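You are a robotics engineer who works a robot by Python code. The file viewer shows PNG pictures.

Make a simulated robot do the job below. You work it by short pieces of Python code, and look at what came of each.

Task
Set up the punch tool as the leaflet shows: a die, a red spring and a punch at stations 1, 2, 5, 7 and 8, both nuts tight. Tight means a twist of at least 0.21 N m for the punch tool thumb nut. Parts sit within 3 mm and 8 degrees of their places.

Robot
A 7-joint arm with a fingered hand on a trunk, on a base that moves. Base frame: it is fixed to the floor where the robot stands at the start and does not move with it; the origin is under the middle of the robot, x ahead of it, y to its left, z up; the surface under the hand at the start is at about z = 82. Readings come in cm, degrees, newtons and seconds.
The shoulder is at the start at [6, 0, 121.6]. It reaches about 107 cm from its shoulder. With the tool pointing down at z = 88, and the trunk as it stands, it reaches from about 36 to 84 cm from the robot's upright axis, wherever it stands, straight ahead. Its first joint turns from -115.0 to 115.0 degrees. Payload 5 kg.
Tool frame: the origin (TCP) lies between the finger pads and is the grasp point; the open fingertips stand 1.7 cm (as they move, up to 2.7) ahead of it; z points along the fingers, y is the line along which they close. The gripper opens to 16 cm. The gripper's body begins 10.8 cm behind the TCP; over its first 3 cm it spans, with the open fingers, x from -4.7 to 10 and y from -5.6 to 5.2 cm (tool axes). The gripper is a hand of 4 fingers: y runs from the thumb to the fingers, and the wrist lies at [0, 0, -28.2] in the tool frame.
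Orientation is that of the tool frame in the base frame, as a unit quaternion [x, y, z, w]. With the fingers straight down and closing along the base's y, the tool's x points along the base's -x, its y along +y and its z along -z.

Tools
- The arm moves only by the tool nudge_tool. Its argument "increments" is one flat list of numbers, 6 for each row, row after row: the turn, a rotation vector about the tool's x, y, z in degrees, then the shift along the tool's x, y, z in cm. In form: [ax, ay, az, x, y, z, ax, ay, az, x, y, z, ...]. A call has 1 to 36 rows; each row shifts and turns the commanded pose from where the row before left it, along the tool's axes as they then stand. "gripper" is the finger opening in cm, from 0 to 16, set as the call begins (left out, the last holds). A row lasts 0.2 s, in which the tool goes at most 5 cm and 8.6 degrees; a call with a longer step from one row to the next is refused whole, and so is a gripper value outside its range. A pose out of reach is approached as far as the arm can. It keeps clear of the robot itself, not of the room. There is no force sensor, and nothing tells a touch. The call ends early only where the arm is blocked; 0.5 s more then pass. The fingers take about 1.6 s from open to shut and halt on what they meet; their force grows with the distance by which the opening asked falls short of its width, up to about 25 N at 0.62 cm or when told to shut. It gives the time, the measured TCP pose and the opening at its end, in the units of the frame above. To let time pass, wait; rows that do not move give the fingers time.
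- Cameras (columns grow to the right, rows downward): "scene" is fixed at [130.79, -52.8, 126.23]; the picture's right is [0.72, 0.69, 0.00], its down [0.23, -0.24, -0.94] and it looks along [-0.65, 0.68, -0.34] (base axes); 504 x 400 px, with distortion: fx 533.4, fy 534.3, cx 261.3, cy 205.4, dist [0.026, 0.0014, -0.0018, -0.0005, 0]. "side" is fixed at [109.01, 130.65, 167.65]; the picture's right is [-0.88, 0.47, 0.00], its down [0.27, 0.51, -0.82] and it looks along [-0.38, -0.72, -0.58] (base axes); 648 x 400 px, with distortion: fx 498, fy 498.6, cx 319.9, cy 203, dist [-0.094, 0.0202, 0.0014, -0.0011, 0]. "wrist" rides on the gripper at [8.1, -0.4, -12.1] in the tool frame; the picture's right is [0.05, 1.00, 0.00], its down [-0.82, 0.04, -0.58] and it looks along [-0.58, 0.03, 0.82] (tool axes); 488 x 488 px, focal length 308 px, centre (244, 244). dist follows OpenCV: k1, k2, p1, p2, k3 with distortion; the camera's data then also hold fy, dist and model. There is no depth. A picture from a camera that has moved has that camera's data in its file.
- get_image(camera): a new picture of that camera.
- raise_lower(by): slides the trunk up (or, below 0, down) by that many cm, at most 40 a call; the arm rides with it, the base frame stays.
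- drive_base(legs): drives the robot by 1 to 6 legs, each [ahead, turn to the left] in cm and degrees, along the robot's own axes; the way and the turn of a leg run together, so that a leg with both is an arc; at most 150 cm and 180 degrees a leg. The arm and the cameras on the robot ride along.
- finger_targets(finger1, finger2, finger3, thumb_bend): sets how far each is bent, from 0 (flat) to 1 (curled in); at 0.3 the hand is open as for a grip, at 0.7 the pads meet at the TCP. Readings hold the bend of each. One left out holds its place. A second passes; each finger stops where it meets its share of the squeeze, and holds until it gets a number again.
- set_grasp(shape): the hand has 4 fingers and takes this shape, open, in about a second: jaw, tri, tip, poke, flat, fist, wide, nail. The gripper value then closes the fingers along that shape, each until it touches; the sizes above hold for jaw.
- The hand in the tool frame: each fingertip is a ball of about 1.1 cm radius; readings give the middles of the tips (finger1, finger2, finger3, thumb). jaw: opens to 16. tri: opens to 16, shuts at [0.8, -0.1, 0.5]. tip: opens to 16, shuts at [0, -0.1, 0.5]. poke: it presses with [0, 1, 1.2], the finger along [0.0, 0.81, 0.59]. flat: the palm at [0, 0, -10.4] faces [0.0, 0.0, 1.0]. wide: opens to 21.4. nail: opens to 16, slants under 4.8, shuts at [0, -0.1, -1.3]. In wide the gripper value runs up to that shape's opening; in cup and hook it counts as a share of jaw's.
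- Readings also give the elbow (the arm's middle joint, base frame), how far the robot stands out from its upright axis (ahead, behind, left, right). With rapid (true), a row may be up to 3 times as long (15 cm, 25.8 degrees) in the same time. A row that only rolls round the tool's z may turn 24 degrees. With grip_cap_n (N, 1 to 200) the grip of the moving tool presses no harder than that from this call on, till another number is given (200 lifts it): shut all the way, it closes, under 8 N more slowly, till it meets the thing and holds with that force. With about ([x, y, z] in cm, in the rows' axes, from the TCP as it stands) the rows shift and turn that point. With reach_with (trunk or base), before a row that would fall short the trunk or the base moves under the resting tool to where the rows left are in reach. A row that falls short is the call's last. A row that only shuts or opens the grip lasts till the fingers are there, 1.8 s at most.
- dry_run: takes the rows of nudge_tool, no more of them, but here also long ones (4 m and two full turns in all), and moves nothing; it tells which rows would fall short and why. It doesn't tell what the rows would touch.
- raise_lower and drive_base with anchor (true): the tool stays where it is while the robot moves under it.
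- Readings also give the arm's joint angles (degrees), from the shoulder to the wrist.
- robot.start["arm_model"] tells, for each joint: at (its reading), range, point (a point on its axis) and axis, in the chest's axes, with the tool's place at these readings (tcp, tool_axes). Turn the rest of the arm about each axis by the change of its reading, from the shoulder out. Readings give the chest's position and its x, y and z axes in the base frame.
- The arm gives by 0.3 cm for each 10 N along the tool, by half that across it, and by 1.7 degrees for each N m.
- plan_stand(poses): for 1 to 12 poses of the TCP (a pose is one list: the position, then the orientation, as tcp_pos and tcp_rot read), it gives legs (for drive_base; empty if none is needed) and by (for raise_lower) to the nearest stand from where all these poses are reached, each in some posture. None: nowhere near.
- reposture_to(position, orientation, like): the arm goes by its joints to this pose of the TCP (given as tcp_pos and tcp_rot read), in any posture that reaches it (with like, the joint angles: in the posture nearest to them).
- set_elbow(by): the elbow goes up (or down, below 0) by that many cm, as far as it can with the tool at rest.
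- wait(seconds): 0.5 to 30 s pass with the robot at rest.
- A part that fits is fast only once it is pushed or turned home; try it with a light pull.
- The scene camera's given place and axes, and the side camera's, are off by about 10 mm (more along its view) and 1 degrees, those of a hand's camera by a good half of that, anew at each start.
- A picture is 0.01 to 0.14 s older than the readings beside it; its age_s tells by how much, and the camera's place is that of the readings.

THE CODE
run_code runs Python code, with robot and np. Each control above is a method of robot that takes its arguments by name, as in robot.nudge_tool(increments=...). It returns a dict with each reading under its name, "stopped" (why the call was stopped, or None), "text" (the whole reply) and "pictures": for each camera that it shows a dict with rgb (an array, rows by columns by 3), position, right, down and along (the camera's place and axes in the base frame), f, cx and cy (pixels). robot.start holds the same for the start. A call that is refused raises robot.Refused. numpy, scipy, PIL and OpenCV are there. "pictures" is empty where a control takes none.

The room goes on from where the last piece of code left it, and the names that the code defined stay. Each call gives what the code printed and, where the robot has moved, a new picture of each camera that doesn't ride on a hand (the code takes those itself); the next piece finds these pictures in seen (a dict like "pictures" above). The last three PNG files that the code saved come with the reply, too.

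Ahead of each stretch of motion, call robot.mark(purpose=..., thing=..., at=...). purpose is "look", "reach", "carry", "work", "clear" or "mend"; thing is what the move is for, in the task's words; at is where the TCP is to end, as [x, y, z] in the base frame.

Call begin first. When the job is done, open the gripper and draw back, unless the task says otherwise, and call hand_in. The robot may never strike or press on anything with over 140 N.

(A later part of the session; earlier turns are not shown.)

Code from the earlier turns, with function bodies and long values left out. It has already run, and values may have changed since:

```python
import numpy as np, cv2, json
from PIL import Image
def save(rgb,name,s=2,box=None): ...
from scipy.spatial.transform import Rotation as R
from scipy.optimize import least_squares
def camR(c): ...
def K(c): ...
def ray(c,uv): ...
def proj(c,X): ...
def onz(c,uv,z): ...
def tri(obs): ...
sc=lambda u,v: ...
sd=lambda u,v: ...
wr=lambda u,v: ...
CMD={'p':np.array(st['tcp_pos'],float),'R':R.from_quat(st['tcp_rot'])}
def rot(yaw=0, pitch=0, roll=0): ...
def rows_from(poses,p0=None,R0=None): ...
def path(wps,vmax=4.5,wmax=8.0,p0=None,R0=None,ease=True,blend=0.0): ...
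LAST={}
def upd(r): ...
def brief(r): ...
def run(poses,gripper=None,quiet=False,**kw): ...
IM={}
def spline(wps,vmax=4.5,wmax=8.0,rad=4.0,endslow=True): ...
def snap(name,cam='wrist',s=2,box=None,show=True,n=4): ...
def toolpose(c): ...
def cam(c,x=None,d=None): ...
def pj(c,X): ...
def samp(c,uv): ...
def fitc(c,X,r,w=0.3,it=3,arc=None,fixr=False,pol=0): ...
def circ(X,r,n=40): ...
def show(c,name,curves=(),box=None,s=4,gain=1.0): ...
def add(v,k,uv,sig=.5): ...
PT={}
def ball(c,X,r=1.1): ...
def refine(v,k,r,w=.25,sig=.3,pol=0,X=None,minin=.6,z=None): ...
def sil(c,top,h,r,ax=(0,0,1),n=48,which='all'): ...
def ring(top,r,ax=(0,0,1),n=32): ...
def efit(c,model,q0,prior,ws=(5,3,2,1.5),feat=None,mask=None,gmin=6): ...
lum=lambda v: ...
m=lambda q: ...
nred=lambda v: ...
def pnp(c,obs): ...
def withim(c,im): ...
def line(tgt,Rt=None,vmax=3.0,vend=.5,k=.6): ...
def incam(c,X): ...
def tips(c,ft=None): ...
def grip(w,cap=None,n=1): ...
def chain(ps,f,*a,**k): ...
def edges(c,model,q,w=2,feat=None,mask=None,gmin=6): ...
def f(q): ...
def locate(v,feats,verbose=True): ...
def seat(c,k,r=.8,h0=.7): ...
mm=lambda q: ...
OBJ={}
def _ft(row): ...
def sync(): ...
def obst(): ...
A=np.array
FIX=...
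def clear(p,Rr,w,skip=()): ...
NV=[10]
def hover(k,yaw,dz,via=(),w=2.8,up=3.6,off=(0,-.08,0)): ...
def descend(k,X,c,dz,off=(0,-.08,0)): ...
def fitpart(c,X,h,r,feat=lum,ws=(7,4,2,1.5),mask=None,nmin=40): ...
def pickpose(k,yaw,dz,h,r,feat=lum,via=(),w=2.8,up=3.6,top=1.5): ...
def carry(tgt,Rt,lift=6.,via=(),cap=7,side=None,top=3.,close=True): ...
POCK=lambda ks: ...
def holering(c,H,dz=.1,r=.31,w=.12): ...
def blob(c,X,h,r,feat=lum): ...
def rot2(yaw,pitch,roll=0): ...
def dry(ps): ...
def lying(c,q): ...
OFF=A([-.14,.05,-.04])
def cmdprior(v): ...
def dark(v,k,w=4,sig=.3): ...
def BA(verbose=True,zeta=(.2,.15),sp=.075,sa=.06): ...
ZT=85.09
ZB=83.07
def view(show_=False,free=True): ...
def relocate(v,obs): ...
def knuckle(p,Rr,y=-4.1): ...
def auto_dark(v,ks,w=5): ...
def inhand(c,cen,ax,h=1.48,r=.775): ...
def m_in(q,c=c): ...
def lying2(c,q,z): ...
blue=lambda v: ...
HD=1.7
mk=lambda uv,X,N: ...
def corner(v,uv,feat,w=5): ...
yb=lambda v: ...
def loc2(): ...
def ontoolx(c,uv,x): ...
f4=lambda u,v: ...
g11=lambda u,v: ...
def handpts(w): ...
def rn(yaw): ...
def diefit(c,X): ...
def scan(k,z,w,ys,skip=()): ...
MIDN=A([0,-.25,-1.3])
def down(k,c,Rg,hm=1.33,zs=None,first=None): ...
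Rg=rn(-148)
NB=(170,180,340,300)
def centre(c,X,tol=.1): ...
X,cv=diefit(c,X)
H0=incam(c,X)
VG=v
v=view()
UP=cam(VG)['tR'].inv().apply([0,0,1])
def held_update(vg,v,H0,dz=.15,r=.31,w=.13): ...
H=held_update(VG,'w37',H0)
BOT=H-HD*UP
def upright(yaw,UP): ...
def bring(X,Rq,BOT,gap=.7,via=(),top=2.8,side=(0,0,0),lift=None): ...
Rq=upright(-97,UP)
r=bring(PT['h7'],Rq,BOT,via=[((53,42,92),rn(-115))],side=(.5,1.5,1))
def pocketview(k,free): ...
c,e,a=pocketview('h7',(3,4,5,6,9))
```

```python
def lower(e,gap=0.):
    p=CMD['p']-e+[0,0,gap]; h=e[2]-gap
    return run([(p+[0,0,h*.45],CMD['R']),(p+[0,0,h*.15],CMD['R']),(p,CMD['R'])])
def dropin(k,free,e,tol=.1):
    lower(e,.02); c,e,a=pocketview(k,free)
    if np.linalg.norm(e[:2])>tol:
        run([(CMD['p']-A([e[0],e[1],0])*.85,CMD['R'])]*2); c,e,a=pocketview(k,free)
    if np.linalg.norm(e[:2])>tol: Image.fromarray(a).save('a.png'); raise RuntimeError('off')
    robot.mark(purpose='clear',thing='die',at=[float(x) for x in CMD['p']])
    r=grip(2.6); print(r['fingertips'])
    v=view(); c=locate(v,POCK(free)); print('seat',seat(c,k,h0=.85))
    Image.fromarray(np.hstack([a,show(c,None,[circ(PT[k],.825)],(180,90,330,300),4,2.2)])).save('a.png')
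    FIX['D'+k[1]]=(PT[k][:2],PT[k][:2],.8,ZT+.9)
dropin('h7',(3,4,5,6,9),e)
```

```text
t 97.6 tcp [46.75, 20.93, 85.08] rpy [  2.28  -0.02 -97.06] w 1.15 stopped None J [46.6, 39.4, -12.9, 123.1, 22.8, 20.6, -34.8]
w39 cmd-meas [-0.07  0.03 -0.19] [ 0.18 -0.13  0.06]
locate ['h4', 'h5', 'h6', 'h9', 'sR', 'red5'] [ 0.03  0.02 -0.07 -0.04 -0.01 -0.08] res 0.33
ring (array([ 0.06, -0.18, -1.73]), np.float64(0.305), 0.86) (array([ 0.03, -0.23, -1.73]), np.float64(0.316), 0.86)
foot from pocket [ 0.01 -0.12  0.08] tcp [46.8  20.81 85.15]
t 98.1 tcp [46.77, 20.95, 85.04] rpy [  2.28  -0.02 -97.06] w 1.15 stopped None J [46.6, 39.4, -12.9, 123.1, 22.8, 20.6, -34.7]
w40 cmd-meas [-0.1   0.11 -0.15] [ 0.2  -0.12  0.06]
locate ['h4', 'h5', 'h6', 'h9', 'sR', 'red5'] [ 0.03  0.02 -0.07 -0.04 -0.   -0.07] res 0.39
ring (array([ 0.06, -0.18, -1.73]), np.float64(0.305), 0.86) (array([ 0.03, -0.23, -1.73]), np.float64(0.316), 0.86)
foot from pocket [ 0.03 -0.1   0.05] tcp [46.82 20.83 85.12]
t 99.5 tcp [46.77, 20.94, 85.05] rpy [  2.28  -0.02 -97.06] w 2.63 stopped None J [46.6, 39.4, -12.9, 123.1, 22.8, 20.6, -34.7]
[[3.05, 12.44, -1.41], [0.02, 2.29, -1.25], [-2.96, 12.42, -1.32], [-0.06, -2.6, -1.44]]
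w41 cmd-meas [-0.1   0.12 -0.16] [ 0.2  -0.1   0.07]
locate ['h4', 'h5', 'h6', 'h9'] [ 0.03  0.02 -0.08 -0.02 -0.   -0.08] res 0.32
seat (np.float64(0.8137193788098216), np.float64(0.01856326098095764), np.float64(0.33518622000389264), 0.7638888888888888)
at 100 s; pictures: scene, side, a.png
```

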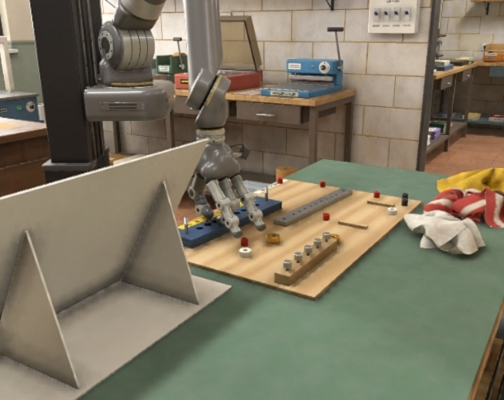

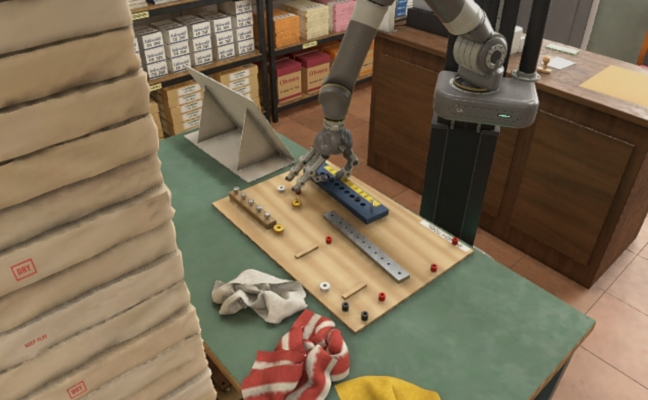

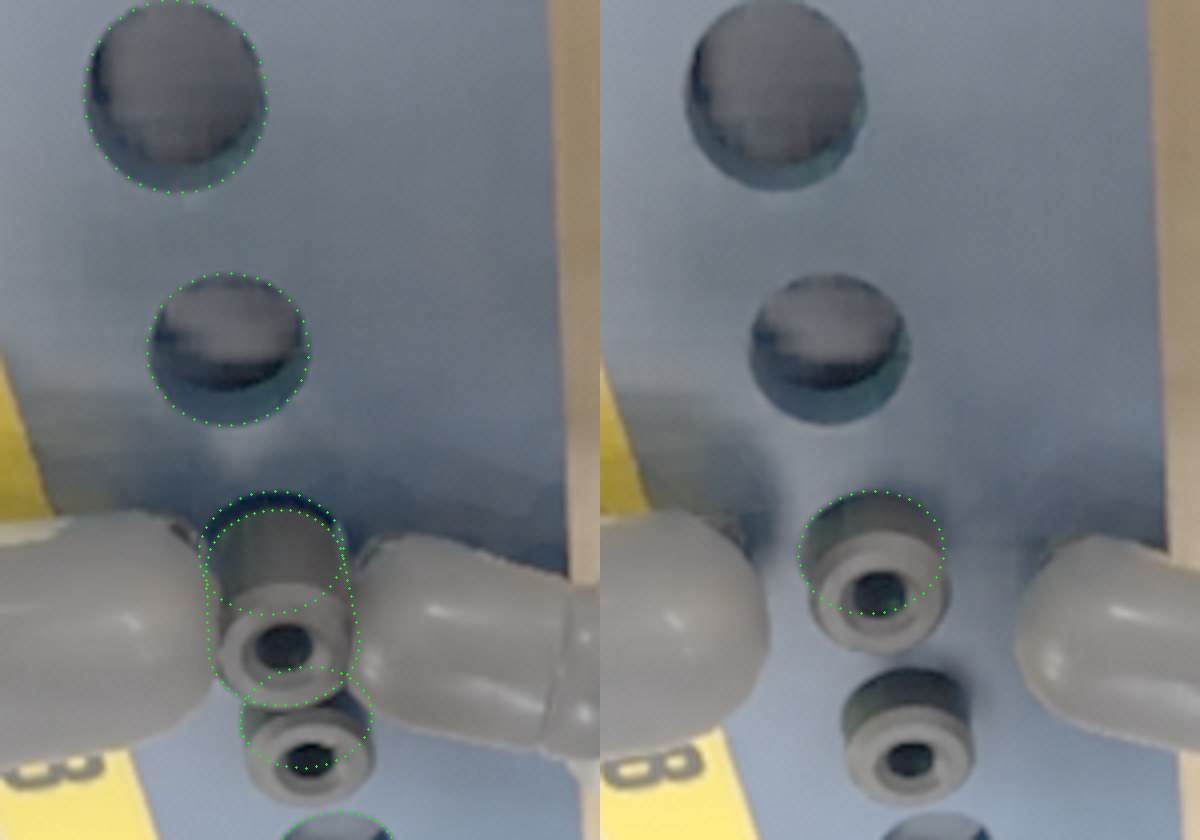

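```python
def approach(k,yaw,fit,w=2.8,lift=5.5,via=(),up=3.3,thing='die',hm=1.33,zs=None,sc=None):
    zs=ZB if zs is None else zs
    Rg=rn(yaw); t=A([*OBJ[k][:2],zs+hm+up])-Rg.apply(MIDN)+OFF; p=CMD['p']
    robot.mark(purpose='reach',thing=thing,at=[float(x) for x in t-[0,0,up]])
    run(spline(([(p+[0,0,lift],CMD['R'])] if lift else [])+list(via)+[(t+[0,0,2.5],Rg),(t,Rg)],rad=3),gripper=w)
    v=view(); c=cam(v); X,cv=fit(c,OBJ[k]); assert np.linalg.norm(X-OBJ[k])<.8; OBJ[k]=X
    show(c,'b.png',[cv],None,2,1.3); return v,c
def settle(k,c,fit,hm=1.33,zs=None):
    global VG,H0,UP
    down(k,c,CMD['R'],hm,zs); v=view(); c=cam(v); X,cv=fit(c,OBJ[k])
    if centre(c,X,.13): v=view(); c=cam(v); X,cv=fit(c,X)
    VG=v; H0=incam(c,X); UP=c['tR'].inv().apply([0,0,1]); print('tcp',c['tp'],'in tool',H0)
    return show(c,None,[cv],(195,185,315,290),5,1.8)
v,c=approach('d4',-13,diefit,via=[((56,45,93),rn(-55))])
X,_=diefit(c,OBJ['d3']); OBJ['d3']=X
scan('d4',ZB,2.8,range(-25,1,3))
s=snap('sd','side',6,(290,250,440,400),n=4)
```

```text
t 103.1 tcp [65.4, 70.79, 86.32] rpy [  2.28   0.25 -12.74] w 2.74 stopped None J [13.3, 70.8, -1.3, 49.2, -15.3, 68.8, -65.2]
w42 cmd-meas [ 0.25 -0.13  0.05] [ 0.04 -0.23 -0.24]
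fit [65.87 70.36  0.78] 0.11 64
fit [67.95 65.82  1.18] 0.66 17
Traceback (most recent call last):
  File "code66", line 15, in <module>
    X,_=diefit(c,OBJ['d3']); OBJ['d3']=X
        ~~~~~~^^^^^^^^^^^^^
  File "code61", line 17, in diefit
    Y,cv=fitpart(c,A([X[0],X[1],X[2]-.11]),1.48,.78); Y[2]=X[2]; return Y,cv
         ~~~~~~~^^^^^^^^^^^^^^^^^^^^^^^^^^^^^^^^^^^^
  File "code30", line 5, in fitpart
    show(c,'fail.png',[mm(q)[0]],None,2,1.3); raise RuntimeError('part not found')
                                              ^^^^^^^^^^^^^^^^^^^^^^^^^^^^^^^^^^^^
RuntimeError: part not found
at 103 s; pictures: scene, side, b.png, fail.png
```

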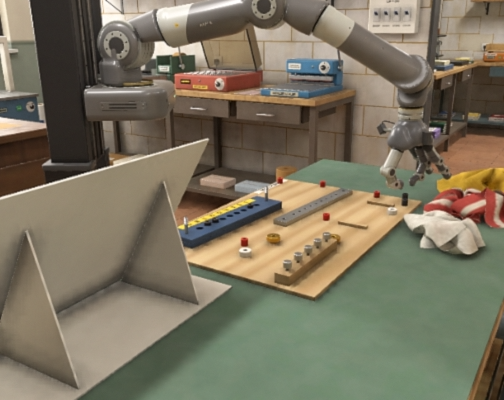

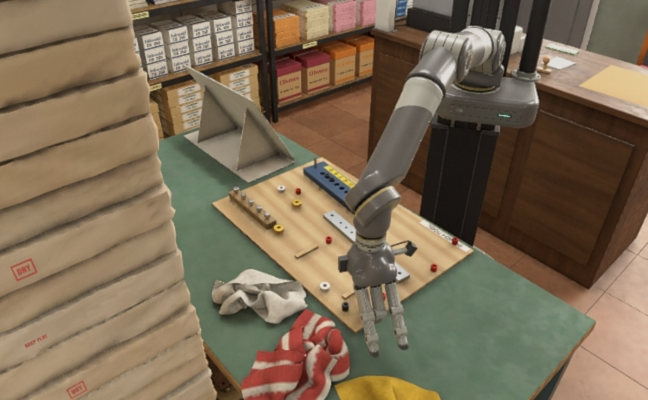

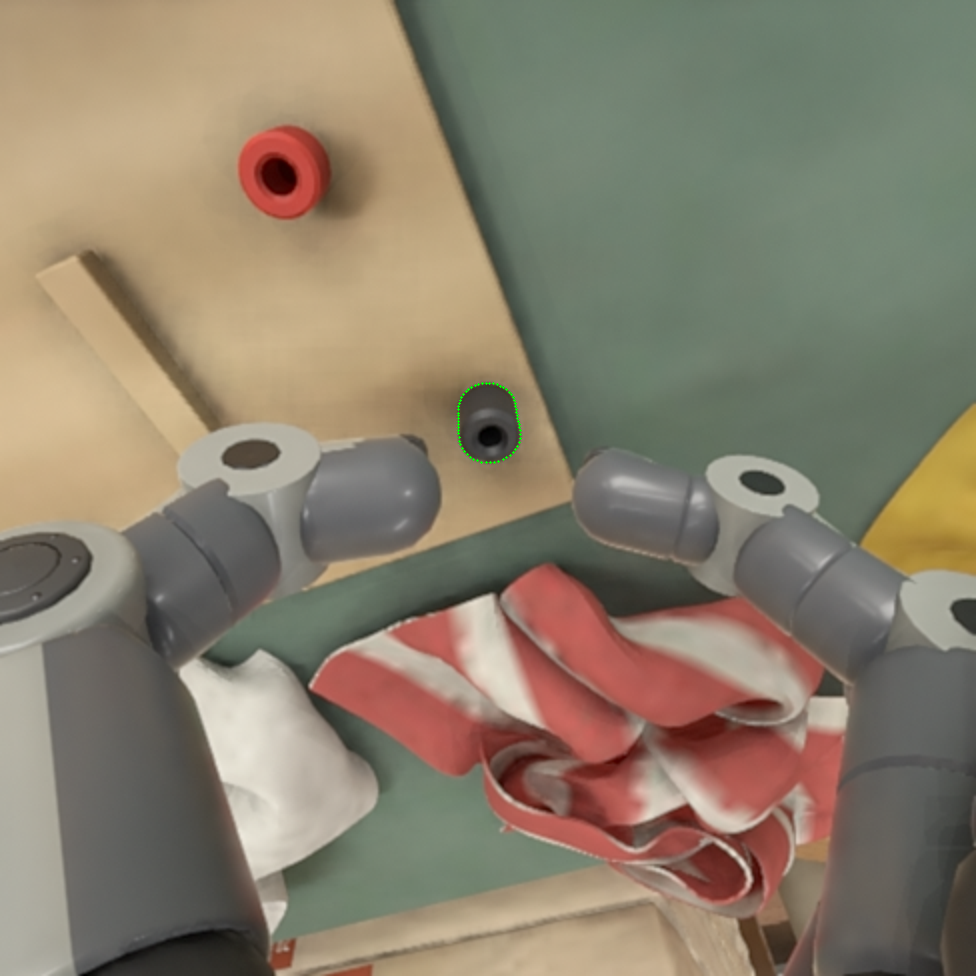

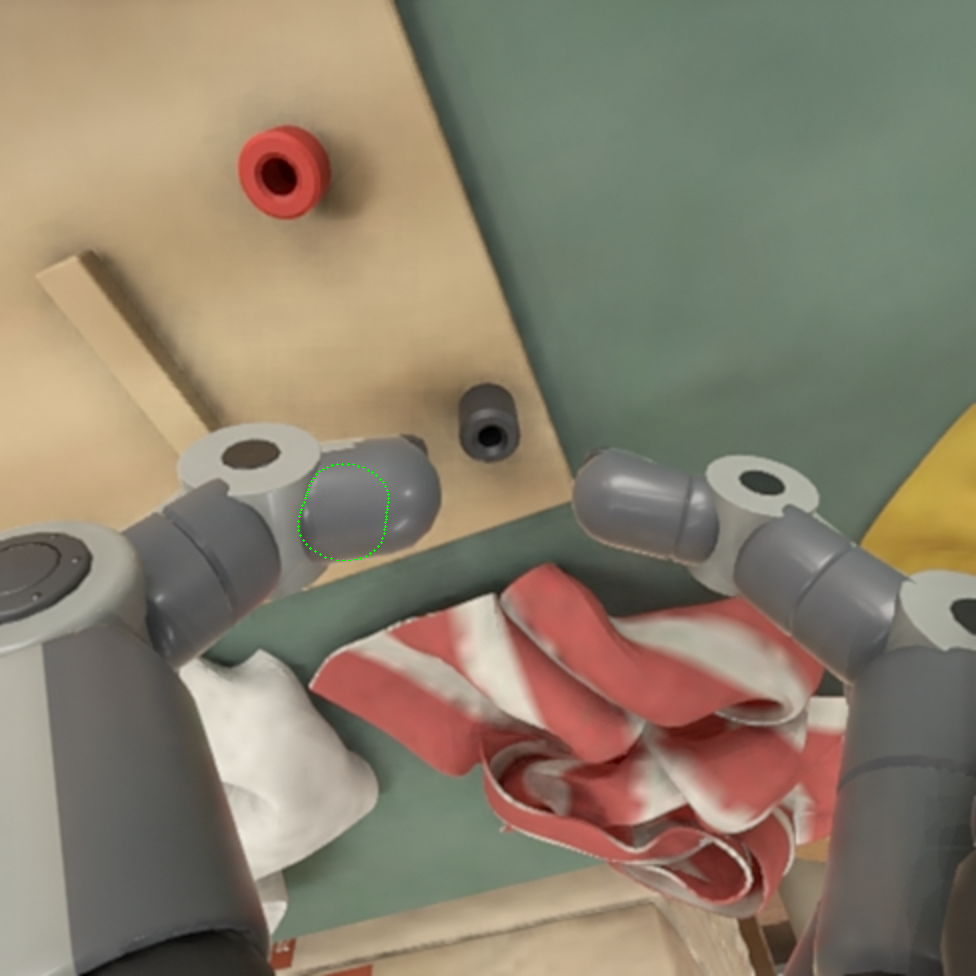

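```python
OBJ['d3'][:2]=[68.22,65.98]
def take(k,wlo,whi,cap=5):
    r=grip(0,cap); print(r['fingertips'],r['bend'])
    if not wlo<r['gripper_width']<whi: raise RuntimeError('grip width')
    del OBJ[k]
def lifted(ps,h=4.5):
    p=CMD['p']; return [(p+[0,0,z],CMD['R']) for z in (.6,1.5)]
def bring(X,Rq,BOT,gap=.7,via=(),top=2.8,side=(0,0,0),lift=6.):
    tgt=A(X)+[0,0,gap]-Rq.apply(BOT)+OFF; p=CMD['p']
    ps=[(p+[0,0,z],CMD['R']) for z in (.6,1.6)]
    ps=chain(ps,spline,[(p+[0,0,lift],CMD['R'])]+list(via)+[(tgt+[0,0,top]+A(side),Rq),(tgt,Rq)],rad=2.5)
    return run(ps)
a0=settle('d4',c,diefit); Image.fromarray(a0).save('b.png')
assert abs(H0[0])<.2
take('d4',1.0,1.6)
BOT=H0-HD*UP; Rq=upright(-88,UP)
robot.mark(purpose='carry',thing='die',at=[float(x) for x in PT['h5']-Rq.apply(BOT)])
r=bring(PT['h5'],Rq,BOT,via=[((55,45,92.5),rn(-60))],side=(.8,1.5,1),lift=7); print(r['fingertips'])
c,e,a=pocketview('h5',(1,3,4,6,9)); Image.fromarray(a).save('a.png')
```

```text
want [65.93 70.66 83.11] clear (0.6, 'd3')
t 104.3 tcp [65.86, 70.66, 83.07] rpy [  2.28   0.25 -12.74] w 2.74 stopped None J [13.7, 74.6, -1.2, 46.4, -15.0, 67.6, -65.0]
w43 cmd-meas [ 0.02 -0.06  0.06] [ 0.12 -0.35 -0.16]
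fit [65.79 70.34  0.78] 0.12 64
t 104.9 tcp [65.67, 70.75, 83.14] rpy [  2.41   0.16 -12.87] w 2.74 stopped None J [13.6, 74.2, -1.1, 47.1, -14.9, 67.1, -64.8]
w44 cmd-meas [ 0.17 -0.05 -0.12] [-0.01 -0.31 -0.14]
fit [65.69 70.35  0.77] 0.12 64
tcp [65.81 70.63 83.18] in tool [ 0.07 -0.24 -1.6 ]
t 106.4 tcp [65.69, 70.76, 83.09] rpy [  2.51   0.28 -12.86] w 1.2 stopped None J [13.6, 74.3, -1.1, 47.0, -14.9, 67.2, -64.8]
[[3.06, 11.21, -0.48], [0.0, 1.47, -1.21], [-3.04, 11.16, -0.53], [0.0, -2.03, -1.34]] [0.12, 0.73, 0.13, 0.57]
t 110.0 tcp [46.02, 25.94, 85.74] rpy [  2.43   0.12 -88.05] w 1.16 stopped None J [42.3, 37.6, -10.7, 125.8, 20.7, 18.7, -35.2]
[[2.95, 10.06, 0.24], [0.0, 1.47, -1.21], [-2.95, 9.93, 0.22], [0.0, -2.03, -1.34]]
w45 cmd-meas [-0.03  0.13  0.24] [0.19 0.06 0.03]
locate ['h3', 'h4', 'h6', 'h9', 'sR'] [-0.08  0.    0.04  0.02  0.03  0.  ] res 0.44
ring (array([ 0.04, -0.24, -1.6 ]), np.float64(0.313), 0.94) (array([-0.05, -0.23, -1.6 ]), np.float64(0.312), 0.9)
foot from pocket [-0.18 -0.16  0.46] tcp [46.08 25.86 85.65]
at 110 s; pictures: scene, side, b.png, a.png
```

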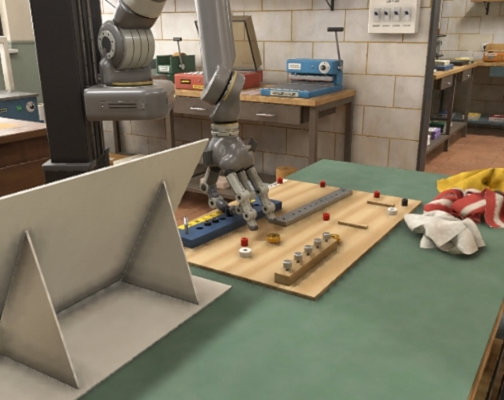

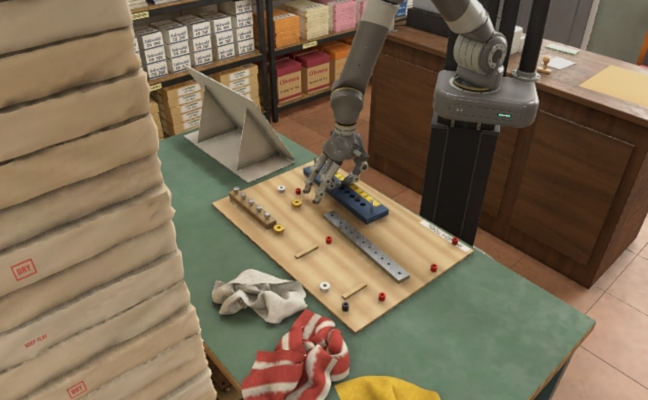

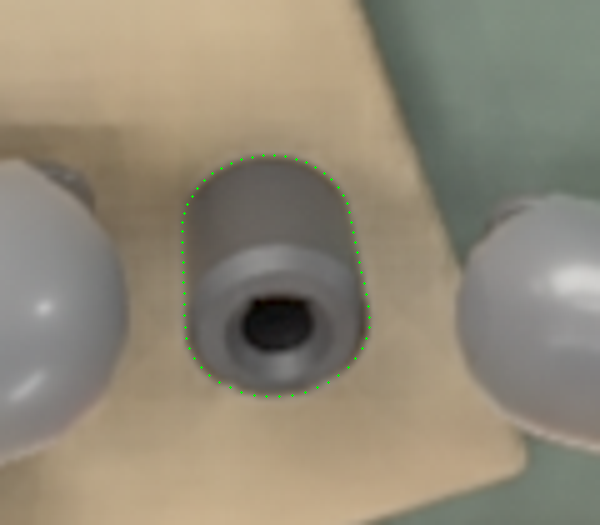

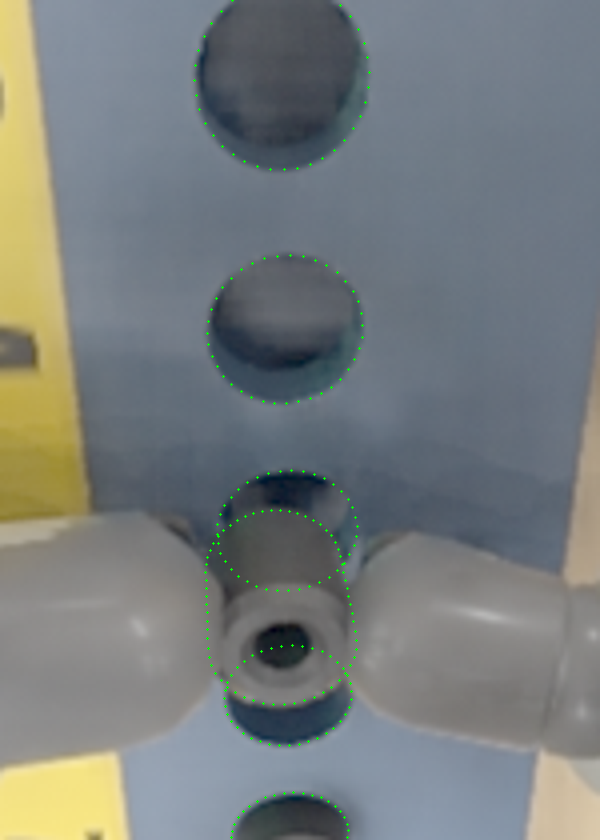

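```python
for v in ['w38','w39','w40','w41','w45']: print(v,IM[v]['cmd'][0]-cam(v)['tp'])
OFFL=A([-.09,.06,-.08])
def aim(c,e,keep=.25):
    """command that puts the true pose at c.tp - e"""
    dev=CMD['p']-c['tp']; return c['tp']-e+OFFL+keep*(dev-OFFL)
def lower(c,e,gap=0.):
    p=aim(c,e)+[0,0,gap]; h=CMD['p'][2]-p[2]
    return run([(p+[0,0,h*.5],CMD['R']),(p+[0,0,h*.2],CMD['R']),(p,CMD['R'])])
def dropin(k,free,c,e,tol=.11):
    lower(c,e,.06); c,e,a=pocketview(k,free)
    if np.linalg.norm(e[:2])>tol:
        run([(CMD['p']-A([e[0],e[1],0])*.85+[0,0,.03],CMD['R'])]*2); c,e,a=pocketview(k,free)
    if np.linalg.norm(e[:2])>tol: Image.fromarray(a).save('a.png'); raise RuntimeError('off')
    robot.mark(purpose='clear',thing='die',at=[float(x) for x in CMD['p']])
    r=grip(2.6); print(r['fingertips'])
    v=view(); c=locate(v,POCK(free)); print('seat',seat(c,k,h0=.9))
    Image.fromarray(np.hstack([a,show(c,None,[circ(PT[k],.825)],(180,90,330,300),4,2.2)])).save('a.png')
    FIX['D'+k[1]]=(PT[k][:2],PT[k][:2],.8,ZT+.9)
dropin('h5',(1,3,4,6,9),c,e)
scan('d3',ZB,2.8,range(-10,60,5))
```

```text
w38 [-0.1  -0.1  -0.05]
w39 [-0.1   0.01 -0.11]
w40 [-0.13  0.09 -0.08]
w41 [-0.13  0.1  -0.08]
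w45 [0.05 0.13 0.2 ]
t 110.9 tcp [46.07, 26.0, 85.2] rpy [  2.35   0.04 -88.05] w 1.16 stopped None J [42.5, 38.3, -10.3, 125.4, 21.0, 18.2, -35.2]
w46 cmd-meas [ 0.03  0.2  -0.04] [ 0.21 -0.01  0.05]
locate ['h3', 'h4', 'h6', 'h9', 'sR'] [ 0.06 -0.   -0.07  0.01  0.02 -0.  ] res 0.20
ring (array([ 0.04, -0.24, -1.6 ]), np.float64(0.313), 0.94) (array([-0.05, -0.23, -1.6 ]), np.float64(0.31), 0.93)
foot from pocket [-0.01 -0.13  0.02] tcp [46.24 25.9  85.22]
t 111.6 tcp [46.11, 26.03, 85.37] rpy [  2.35   0.04 -88.05] w 1.16 stopped None J [42.3, 38.2, -10.4, 125.4, 20.9, 18.3, -35.0]
w47 cmd-meas [ 0.08  0.08 -0.08] [0.18 0.02 0.04]
locate ['h3', 'h4', 'h6', 'h9', 'sR'] [ 0.13 -0.09 -0.07  0.02  0.01 -0.01] res 0.25
ring (array([ 0.04, -0.24, -1.6 ]), np.float64(0.313), 0.94) (array([-0.05, -0.23, -1.6 ]), np.float64(0.312), 0.96)
foot from pocket [0.   0.02 0.08] tcp [46.26 26.04 85.28]
t 113.0 tcp [46.13, 26.03, 85.36] rpy [  2.35   0.04 -88.05] w 2.56 stopped None J [42.3, 38.3, -10.4, 125.4, 21.0, 18.3, -35.0]
[[2.99, 12.34, -1.42], [-0.01, 2.34, -1.22], [-3.04, 12.45, -1.32], [-0.03, -2.65, -1.39]]
w48 cmd-meas [ 0.07  0.08 -0.07] [0.19 0.03 0.03]
locate ['h3', 'h4', 'h6', 'h9'] [ 0.13 -0.09 -0.08  0.03  0.   -0.03] res 0.18
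seat (np.float64(0.7768153675423548), np.float64(0.00681974553365066), np.float64(0.3221490209652456), 0.8611111111111112)
d3 [(-10, -0.5, 'cl2'), (-5, 0.1, 'st2'), (0, 0.2, 'st2'), (5, 0.3, 's1'), (10, 0.3, 's1'), (15, 0.4, 's1'), (20, 0.5, 's1'), (25, 0.6, 's1'), (30, 0.8, 's1'), (35, 0.7, 'cl1'), (40, 0.5, 'cl1'), (45, 0.3, 'cl1'), (50, 0.2, 'cl1'), (55, 0.1, 'cl2')]
at 113 s; pictures: scene, side, a.png
```

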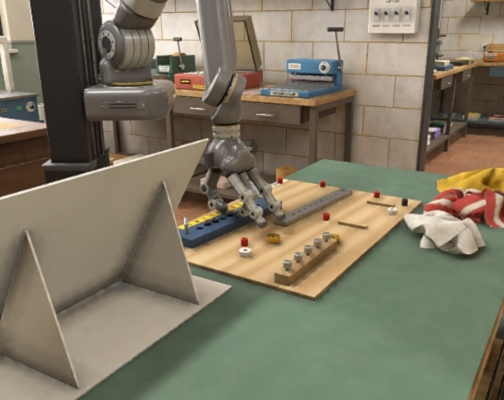

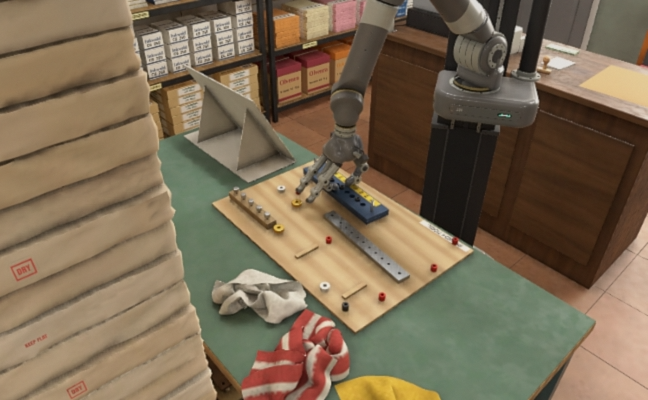

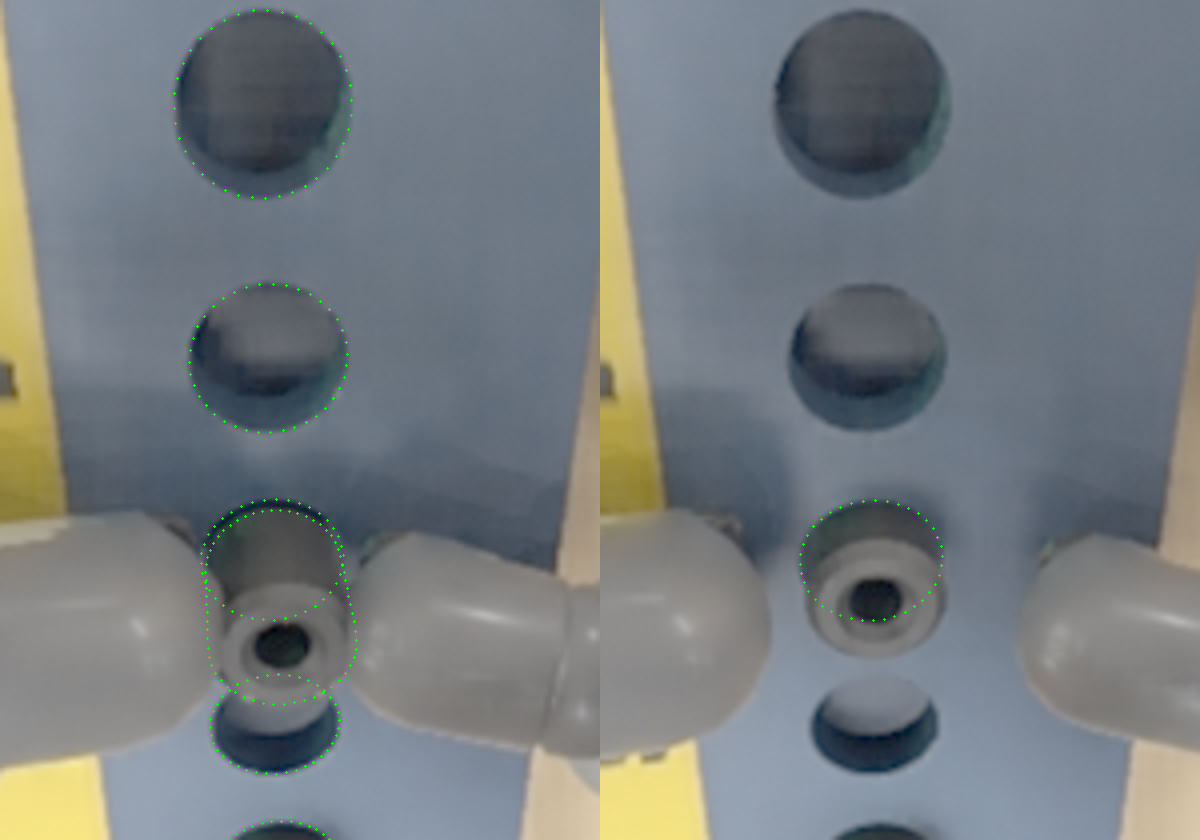

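```python
v,c=approach('d3',24,diefit,via=[((56,47,93),rn(-40))],lift=6.5)
a0=settle('d3',c,diefit); Image.fromarray(a0).save('c.png')
assert abs(H0[0])<.2
take('d3',1.0,1.6)
BOT=H0-HD*UP; Rq=upright(-80,UP)
robot.mark(purpose='carry',thing='die',at=[float(x) for x in PT['h1']-Rq.apply(BOT)])
r=bring(PT['h1'],Rq,BOT,via=[((56,48,92.5),rn(-45))],side=(1.5,0,2),lift=7); print(r['fingertips'])
def locate(v,feats,verbose=True,corners=()):
    for it in range(2):
        c=cam(v); O=[]
        for k,r_,pol in feats:
            uv=pj(c,PT[k])[0]
            if not(20<uv[0]<468 and 12<uv[1]<470) or (PT[k]-c['position'])@c['along']<1: continue
            Y,rr,md,inl=fitc(c,PT[k],r_,min(.25,r_*.6),pol=pol)
            if inl>.65 and abs(rr-r_)<.07: O.append((k,pj(c,Y)[0]))
        for k in corners:
            uv=pj(c,PT[k])[0]
            if 10<uv[0]<478 and 10<uv[1]<478:
                u2=corner(v,uv,yb,6)
                if np.linalg.norm(u2-uv)<6: O.append((k,u2))
        if not O: print('no features'); return cam(v)
        X=A([PT[k] for k,u in O]); U=A([u for k,u in O])
        s=least_squares(lambda d:np.r_[(pj(cam(v,d=d),X)-U).ravel()/.25,d/A([.1,.1,.1,.06,.06,.06])],np.zeros(6),loss='soft_l1',f_scale=2); IM[v]['d']=s.x
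    if verbose: print('locate',[k for k,u in O],s.x,'res %.2f'%np.abs(s.fun[:-6]*.25).max())
    return cam(v)
def pocketview(k,free):
    v=view(); c=locate(v,POCK(free),corners=('cA','cB')); H_=held_update(VG,v,H0); B=H_-HD*UP
    e=c['tp']+c['tR'].apply(B)-PT[k]; print('foot from pocket',e,'tcp',c['tp'])
    return c,e,show(c,None,[inhand(c,H_-.85*UP,UP,1.48,.78)[0]]+[circ(PT['h%d'%i],.825) for i in range(1,10)]+[circ([*PT['sL'][:2],ZT],.4)],(180,90,330,300),4,2.2)
c,e,a=pocketview('h1',(3,4,6)); Image.fromarray(a).save('a.png'); show(c,'b.png',[],None,2,1.3);
```

```text
t 116.9 tcp [67.77, 66.25, 86.29] rpy [ 2.41  0.31 23.68] w 2.7 stopped None J [21.4, 71.8, 8.3, 47.6, -26.0, 71.8, -103.1]
w49 cmd-meas [ 0.18  0.15 -0.15] [-0.06 -0.3   0.21]
fit [68.29 65.95  0.79] 0.12 64
want [68.16 66.23 83.11] clear (0.6, 's1')
t 118.1 tcp [68.12, 66.24, 82.97] rpy [ 2.41  0.31 23.68] w 2.7 stopped None J [21.3, 75.9, 8.2, 44.4, -25.8, 70.6, -102.9]
w50 cmd-meas [0.04 0.05 0.02] [-0.04 -0.26  0.31]
fit [68.18 65.99  0.78] 0.12 64
t 118.6 tcp [67.94, 66.37, 82.95] rpy [ 2.39  0.2  23.68] w 2.7 stopped None J [21.3, 75.6, 8.3, 45.1, -25.7, 70.1, -102.6]
w51 cmd-meas [-0.01 -0.05  0.07] [-0.06 -0.19  0.27]
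fit [68.14 65.99  0.78] 0.12 64
tcp [68.09 66.31 83.03] in tool [ 0.09 -0.22 -1.75]
t 120.1 tcp [67.92, 66.37, 82.93] rpy [ 2.61  0.16 23.68] w 1.05 stopped None J [21.3, 75.6, 8.3, 45.1, -25.7, 70.2, -102.7]
[[2.99, 11.39, -0.61], [-0.04, 1.5, -1.23], [-2.93, 11.28, -0.6], [-0.09, -1.97, -1.46]] [0.12, 0.73, 0.12, 0.57]
t 124.4 tcp [44.89, 35.82, 85.66] rpy [  2.44  -0.05 -79.94] w 1.05 stopped None J [29.5, 36.8, -9.5, 127.1, 17.6, 17.5, -26.2]
[[3.01, 10.03, 0.22], [0.01, 1.54, -1.2], [-3.01, 10.07, 0.26], [-0.09, -1.97, -1.46]]
w52 cmd-meas [-0.09 -0.02 -0.02] [ 0.28 -0.19 -0.08]
locate ['h3', 'h4', 'h6', 'cA', 'cB'] [ 0.04 -0.12 -0.06 -0.   -0.   -0.06] res 0.26
ring (array([ 0.07, -0.23, -1.76]), np.float64(0.317), 0.83) (array([ 0.04, -0.2 , -1.75]), np.float64(0.313), 1.0)
foot from pocket [ 0.03 -0.07  0.62] tcp [45.15 35.84 85.66]
at 124 s; pictures: scene, side, c.png, a.png, b.png
```

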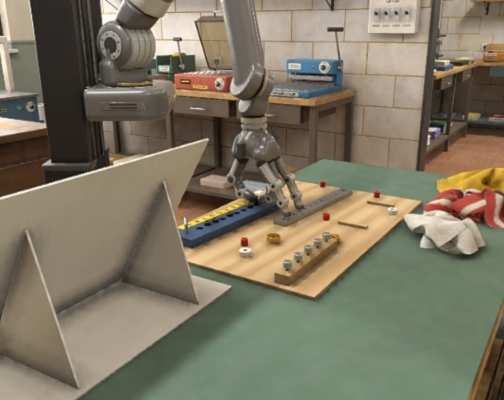

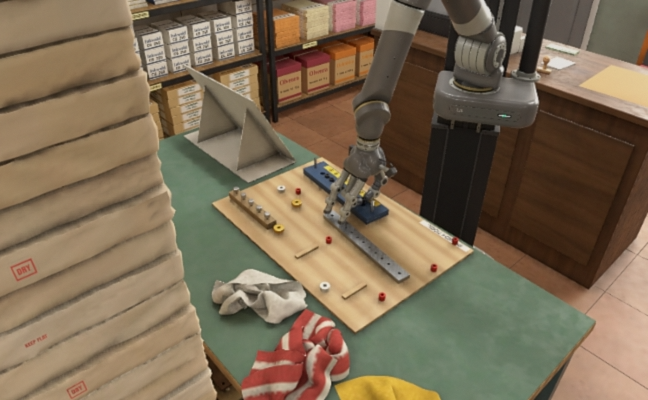

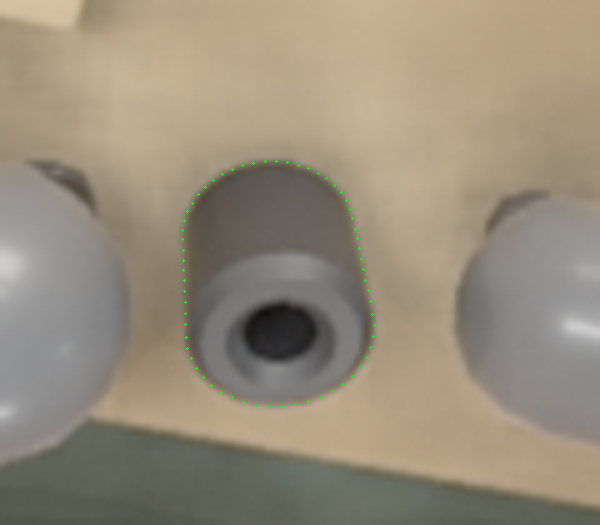

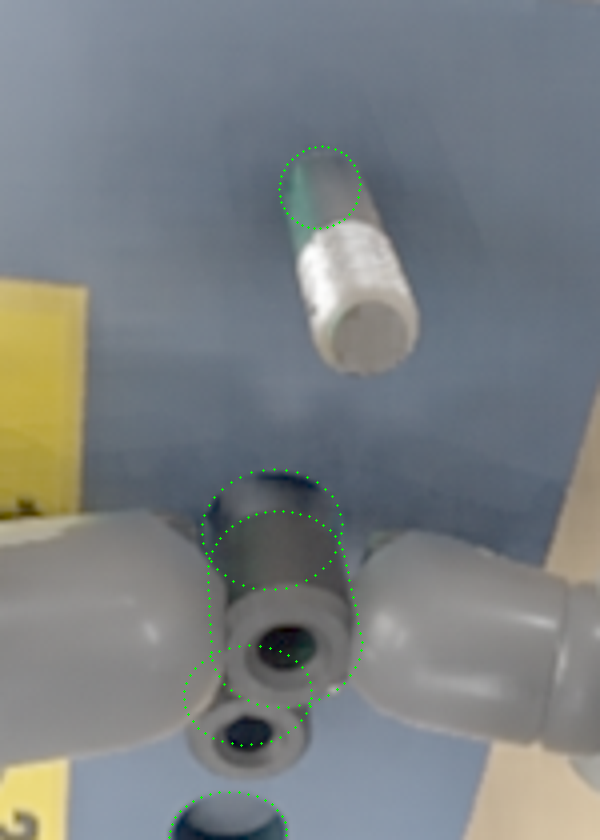

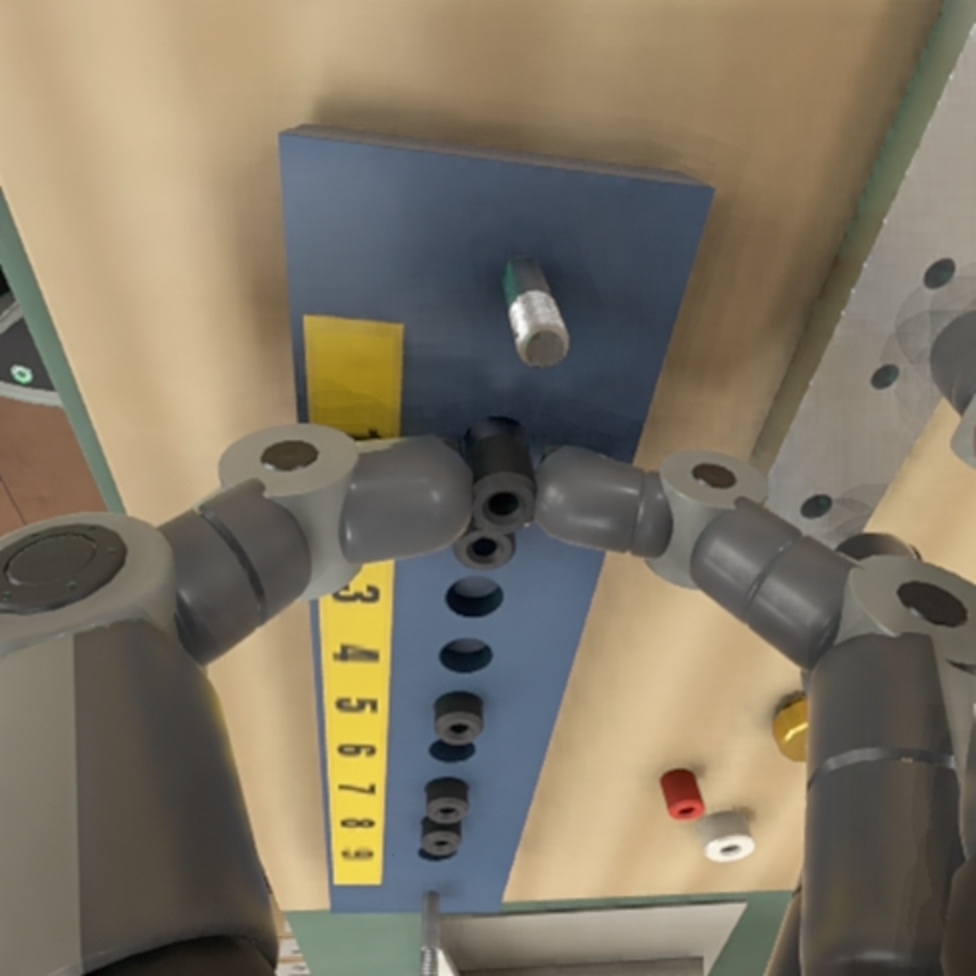

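```python
dropin('h1',(3,4,6),c,e)
c=cam('w%d'%NV[0]); print([seat(c,k,h0=.9) for k in ['h2','h5','h7']])
```

```text
t 125.3 tcp [44.99, 36.02, 85.14] rpy [  2.62   0.25 -79.85] w 1.05 stopped None J [30.8, 37.5, -8.3, 127.2, 18.4, 16.1, -26.6]
w53 cmd-meas [-0.06  0.04 -0.09] [-0.1   0.1  -0.05]
locate ['h3', 'h4', 'h6', 'cA', 'cB'] [ 0.05 -0.13 -0.03  0.   -0.   -0.06] res 0.17
ring (array([ 0.07, -0.23, -1.76]), np.float64(0.317), 0.83) (array([ 0.04, -0.2 , -1.75]), np.float64(0.313), 1.0)
foot from pocket [ 0.02 -0.11  0.08] tcp [45.13 35.8  85.12]
t 125.8 tcp [44.9, 36.18, 85.16] rpy [  2.62   0.25 -79.85] w 1.05 stopped None J [30.6, 37.5, -8.2, 127.3, 18.5, 16.0, -26.5]
w54 cmd-meas [-0.03  0.14 -0.1 ] [-0.11  0.13 -0.2 ]
locate ['h3', 'h4', 'h6', 'cA', 'cB'] [ 0.03  0.03 -0.1  -0.01 -0.01 -0.17] res 0.25
ring (array([ 0.07, -0.23, -1.76]), np.float64(0.317), 0.83) (array([ 0.04, -0.2 , -1.75]), np.float64(0.312), 1.0)
foot from pocket [-0.05  0.06  0.04] tcp [45.07 35.97 85.08]
t 127.3 tcp [44.89, 36.18, 85.18] rpy [  2.62   0.25 -79.85] w 2.81 stopped None J [30.6, 37.5, -8.3, 127.3, 18.4, 16.0, -26.5]
[[3.08, 12.41, -1.47], [-0.04, 2.3, -1.19], [-3.01, 12.33, -1.39], [0.08, -2.79, -1.36]]
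w55 cmd-meas [-0.02  0.14 -0.12] [-0.1   0.1  -0.21]
locate ['h3', 'h4', 'h6'] [-0.    0.04 -0.08  0.01  0.   -0.02] res 0.24
seat (np.float64(0.7149419398845538), np.float64(0.06547785019812373), np.float64(0.31798935858659916), 0.8611111111111112)
[(np.float64(0.7251434831128734), np.float64(0.04707538269536564), np.float64(0.30636922589158533), 0.9305555555555556), (np.float64(0.8011727693871649), np.float64(0.012790283062678055), np.float64(0.2733917277948775), 0.8472222222222222), (np.float64(0.8349343252626937), np.float64(0.011959518825524021), np.float64(0.21827850075855432), 0.6805555555555556)]
at 127 s; pictures: scene, side, a.png
```

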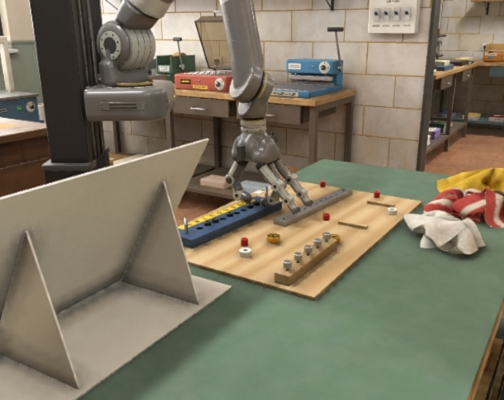

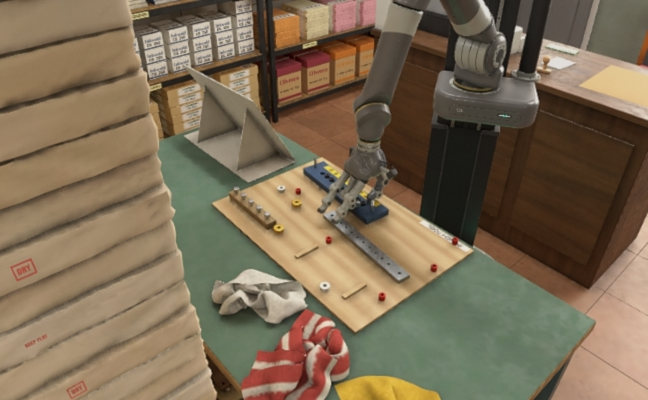

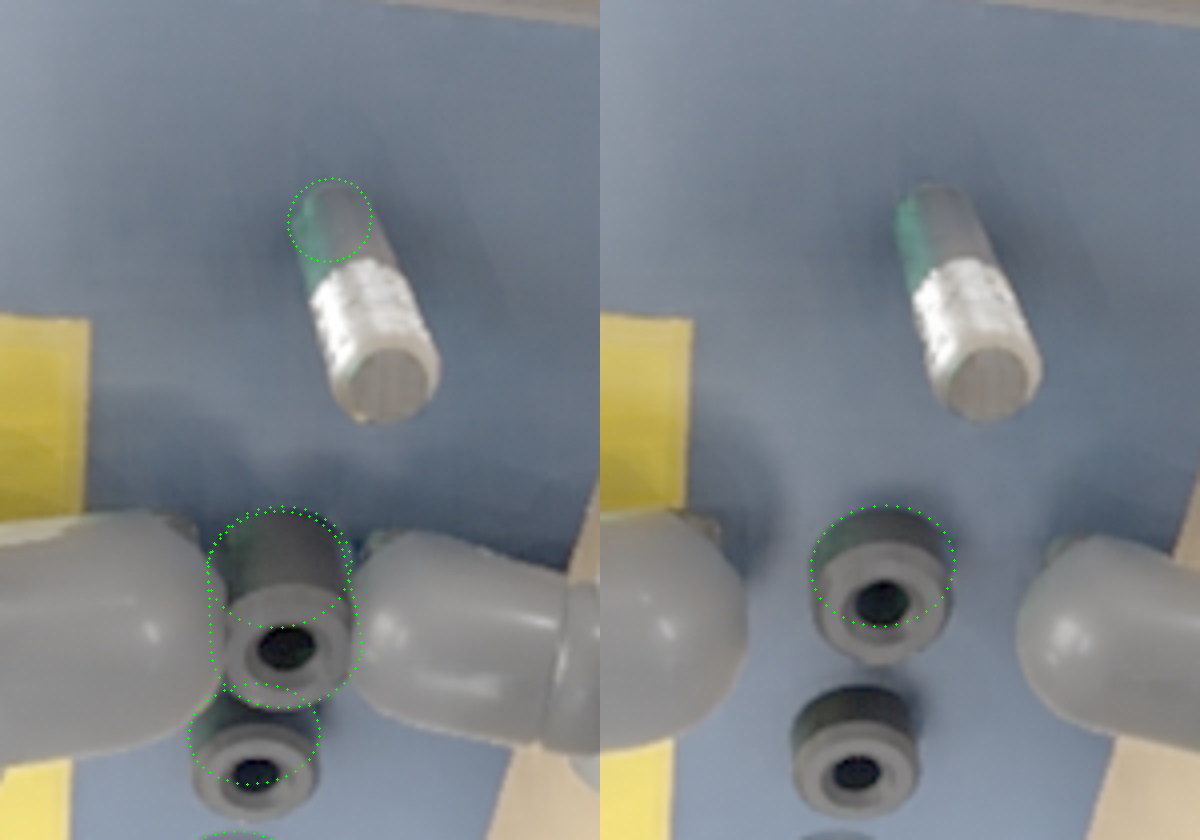

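```python
OFFL=A([-.08,.11,-.08]); OFF=A([-.08,.08,-.04])
rb=lambda v:200*(v[...,0]-v[...,2])/(v.sum(-1)/3+10)
for v,k in [('w34','s1'),('w7','s2'),('w3','s2'),('w17','s1')]:
    c=cam(v); X=PT['wh2'] if k=='s2' else OBJ['s1']; mm=lambda q:sil(c,[q[0],q[1],ZB+q[2]],q[2],q[3]); q,i=efit(c,mm,[X[0],X[1],1.15,1.2],[1,1,.3,.3],feat=rb,gmin=3); print(v,q,i['med'],i['n'])
OBJ['s2'][:2]=PT['wh2'][:2]
c=cam('w17'); u0,v0=pj(c,OBJ['s1'])[0]; show(c,'a.png',[mm(q)[0]],(u0-65,v0-75,min(u0+65,488),v0+45),7,1.2)
scan('s1',ZB,3.5,range(-200,60,10)); scan('s2',ZB,3.5,range(-200,60,10))
for v in ['w52','w54','w55','w24','w25']:
    Y,rr,md,inl=fitc(cam(v),PT['sL'],.29,.09); print(v,Y,rr,inl)
```

```text
w34 [69.02 58.26  1.05  1.22] 0.12 64
w7 [61.12 15.97  1.05  1.2 ] 0.24 56
w3 [61.1  15.96  0.94  1.25] 0.13 64
w17 [69.04 58.29  1.1   1.19] 0.13 64
s1 [(-200, 0.0, 'st1'), (-190, -0.3, 'st1'), (-180, 0.4, 'st1'), (-170, -0.1, 'st1'), (-160, -0.3, 'st1'), (-150, -1.3, 'cl1'), (-140, -1.3, 'cl1'), (-130, -1.3, 'cl1'), (-120, -1.3, 'cl1'), (-110, -1.3, 'cl1'), (-100, -1.3, 'cl1'), (-90, -1.3, 'cl1'), (-80, -1.3, 'cl1'), (-70, -1.3, 'cl1'), (-60, -1.3, 'cl1'), (-50, -1.3, 'cl1'), (-40, -1.3, 'cl2'), (-30, -1.3, 'cl2'), (-20, -1.3, 'cl2'), (-10, -1.3, 'cl2'), (0, -0.8, 'cl2'), (10, 0.8, 'st2'), (20, 0.5, 'st2'), (30, -0.6, 'r3'), (40, -1.0, 'cl1'), (50, -1.6, 'cl1')]
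s2 [(-200, 1.4, 'n1'), (-190, 1.0, 'n1'), (-180, 0.8, 'n1'), (-170, 0.6, 'r5'), (-160, -0.2, 'r5'), (-150, -0.7, 'r5'), (-140, -0.8, 'r5'), (-130, -0.8, 'r5'), (-120, -1.2, 'rack'), (-110, -1.2, 'rack'), (-100, -1.3, 'p4'), (-90, -1.3, 'p5'), (-80, -1.3, 'p3'), (-70, -1.3, 'p4'), (-60, -1.2, 'rack'), (-50, -1.3, 'p3'), (-40, -1.2, 'rack'), (-30, -1.1, 'rack'), (-20, 0.4, 'rack'), (-10, 0.5, 'n1'), (0, 0.9, 'n1'), (10, 0.8, 'n1'), (20, 0.5, 'n1'), (30, -0.1, 'r5'), (40, -0.5, 'base'), (50, -1.3, 'base')]
w52 [44.37 39.92 88.73] 0.39494277832200675 0.7083333333333334
w54 [44.38 39.9  88.73] 0.38763098083497155 0.75
w55 [44.39 39.9  88.73] 0.3553330112462874 0.75
w24 [44.45 39.88 88.73] 0.36100928363798207 0.7638888888888888
w25 [44.4  39.92 88.73] 0.36061377738788475 0.8472222222222222
at 127 s; pictures: a.png
```

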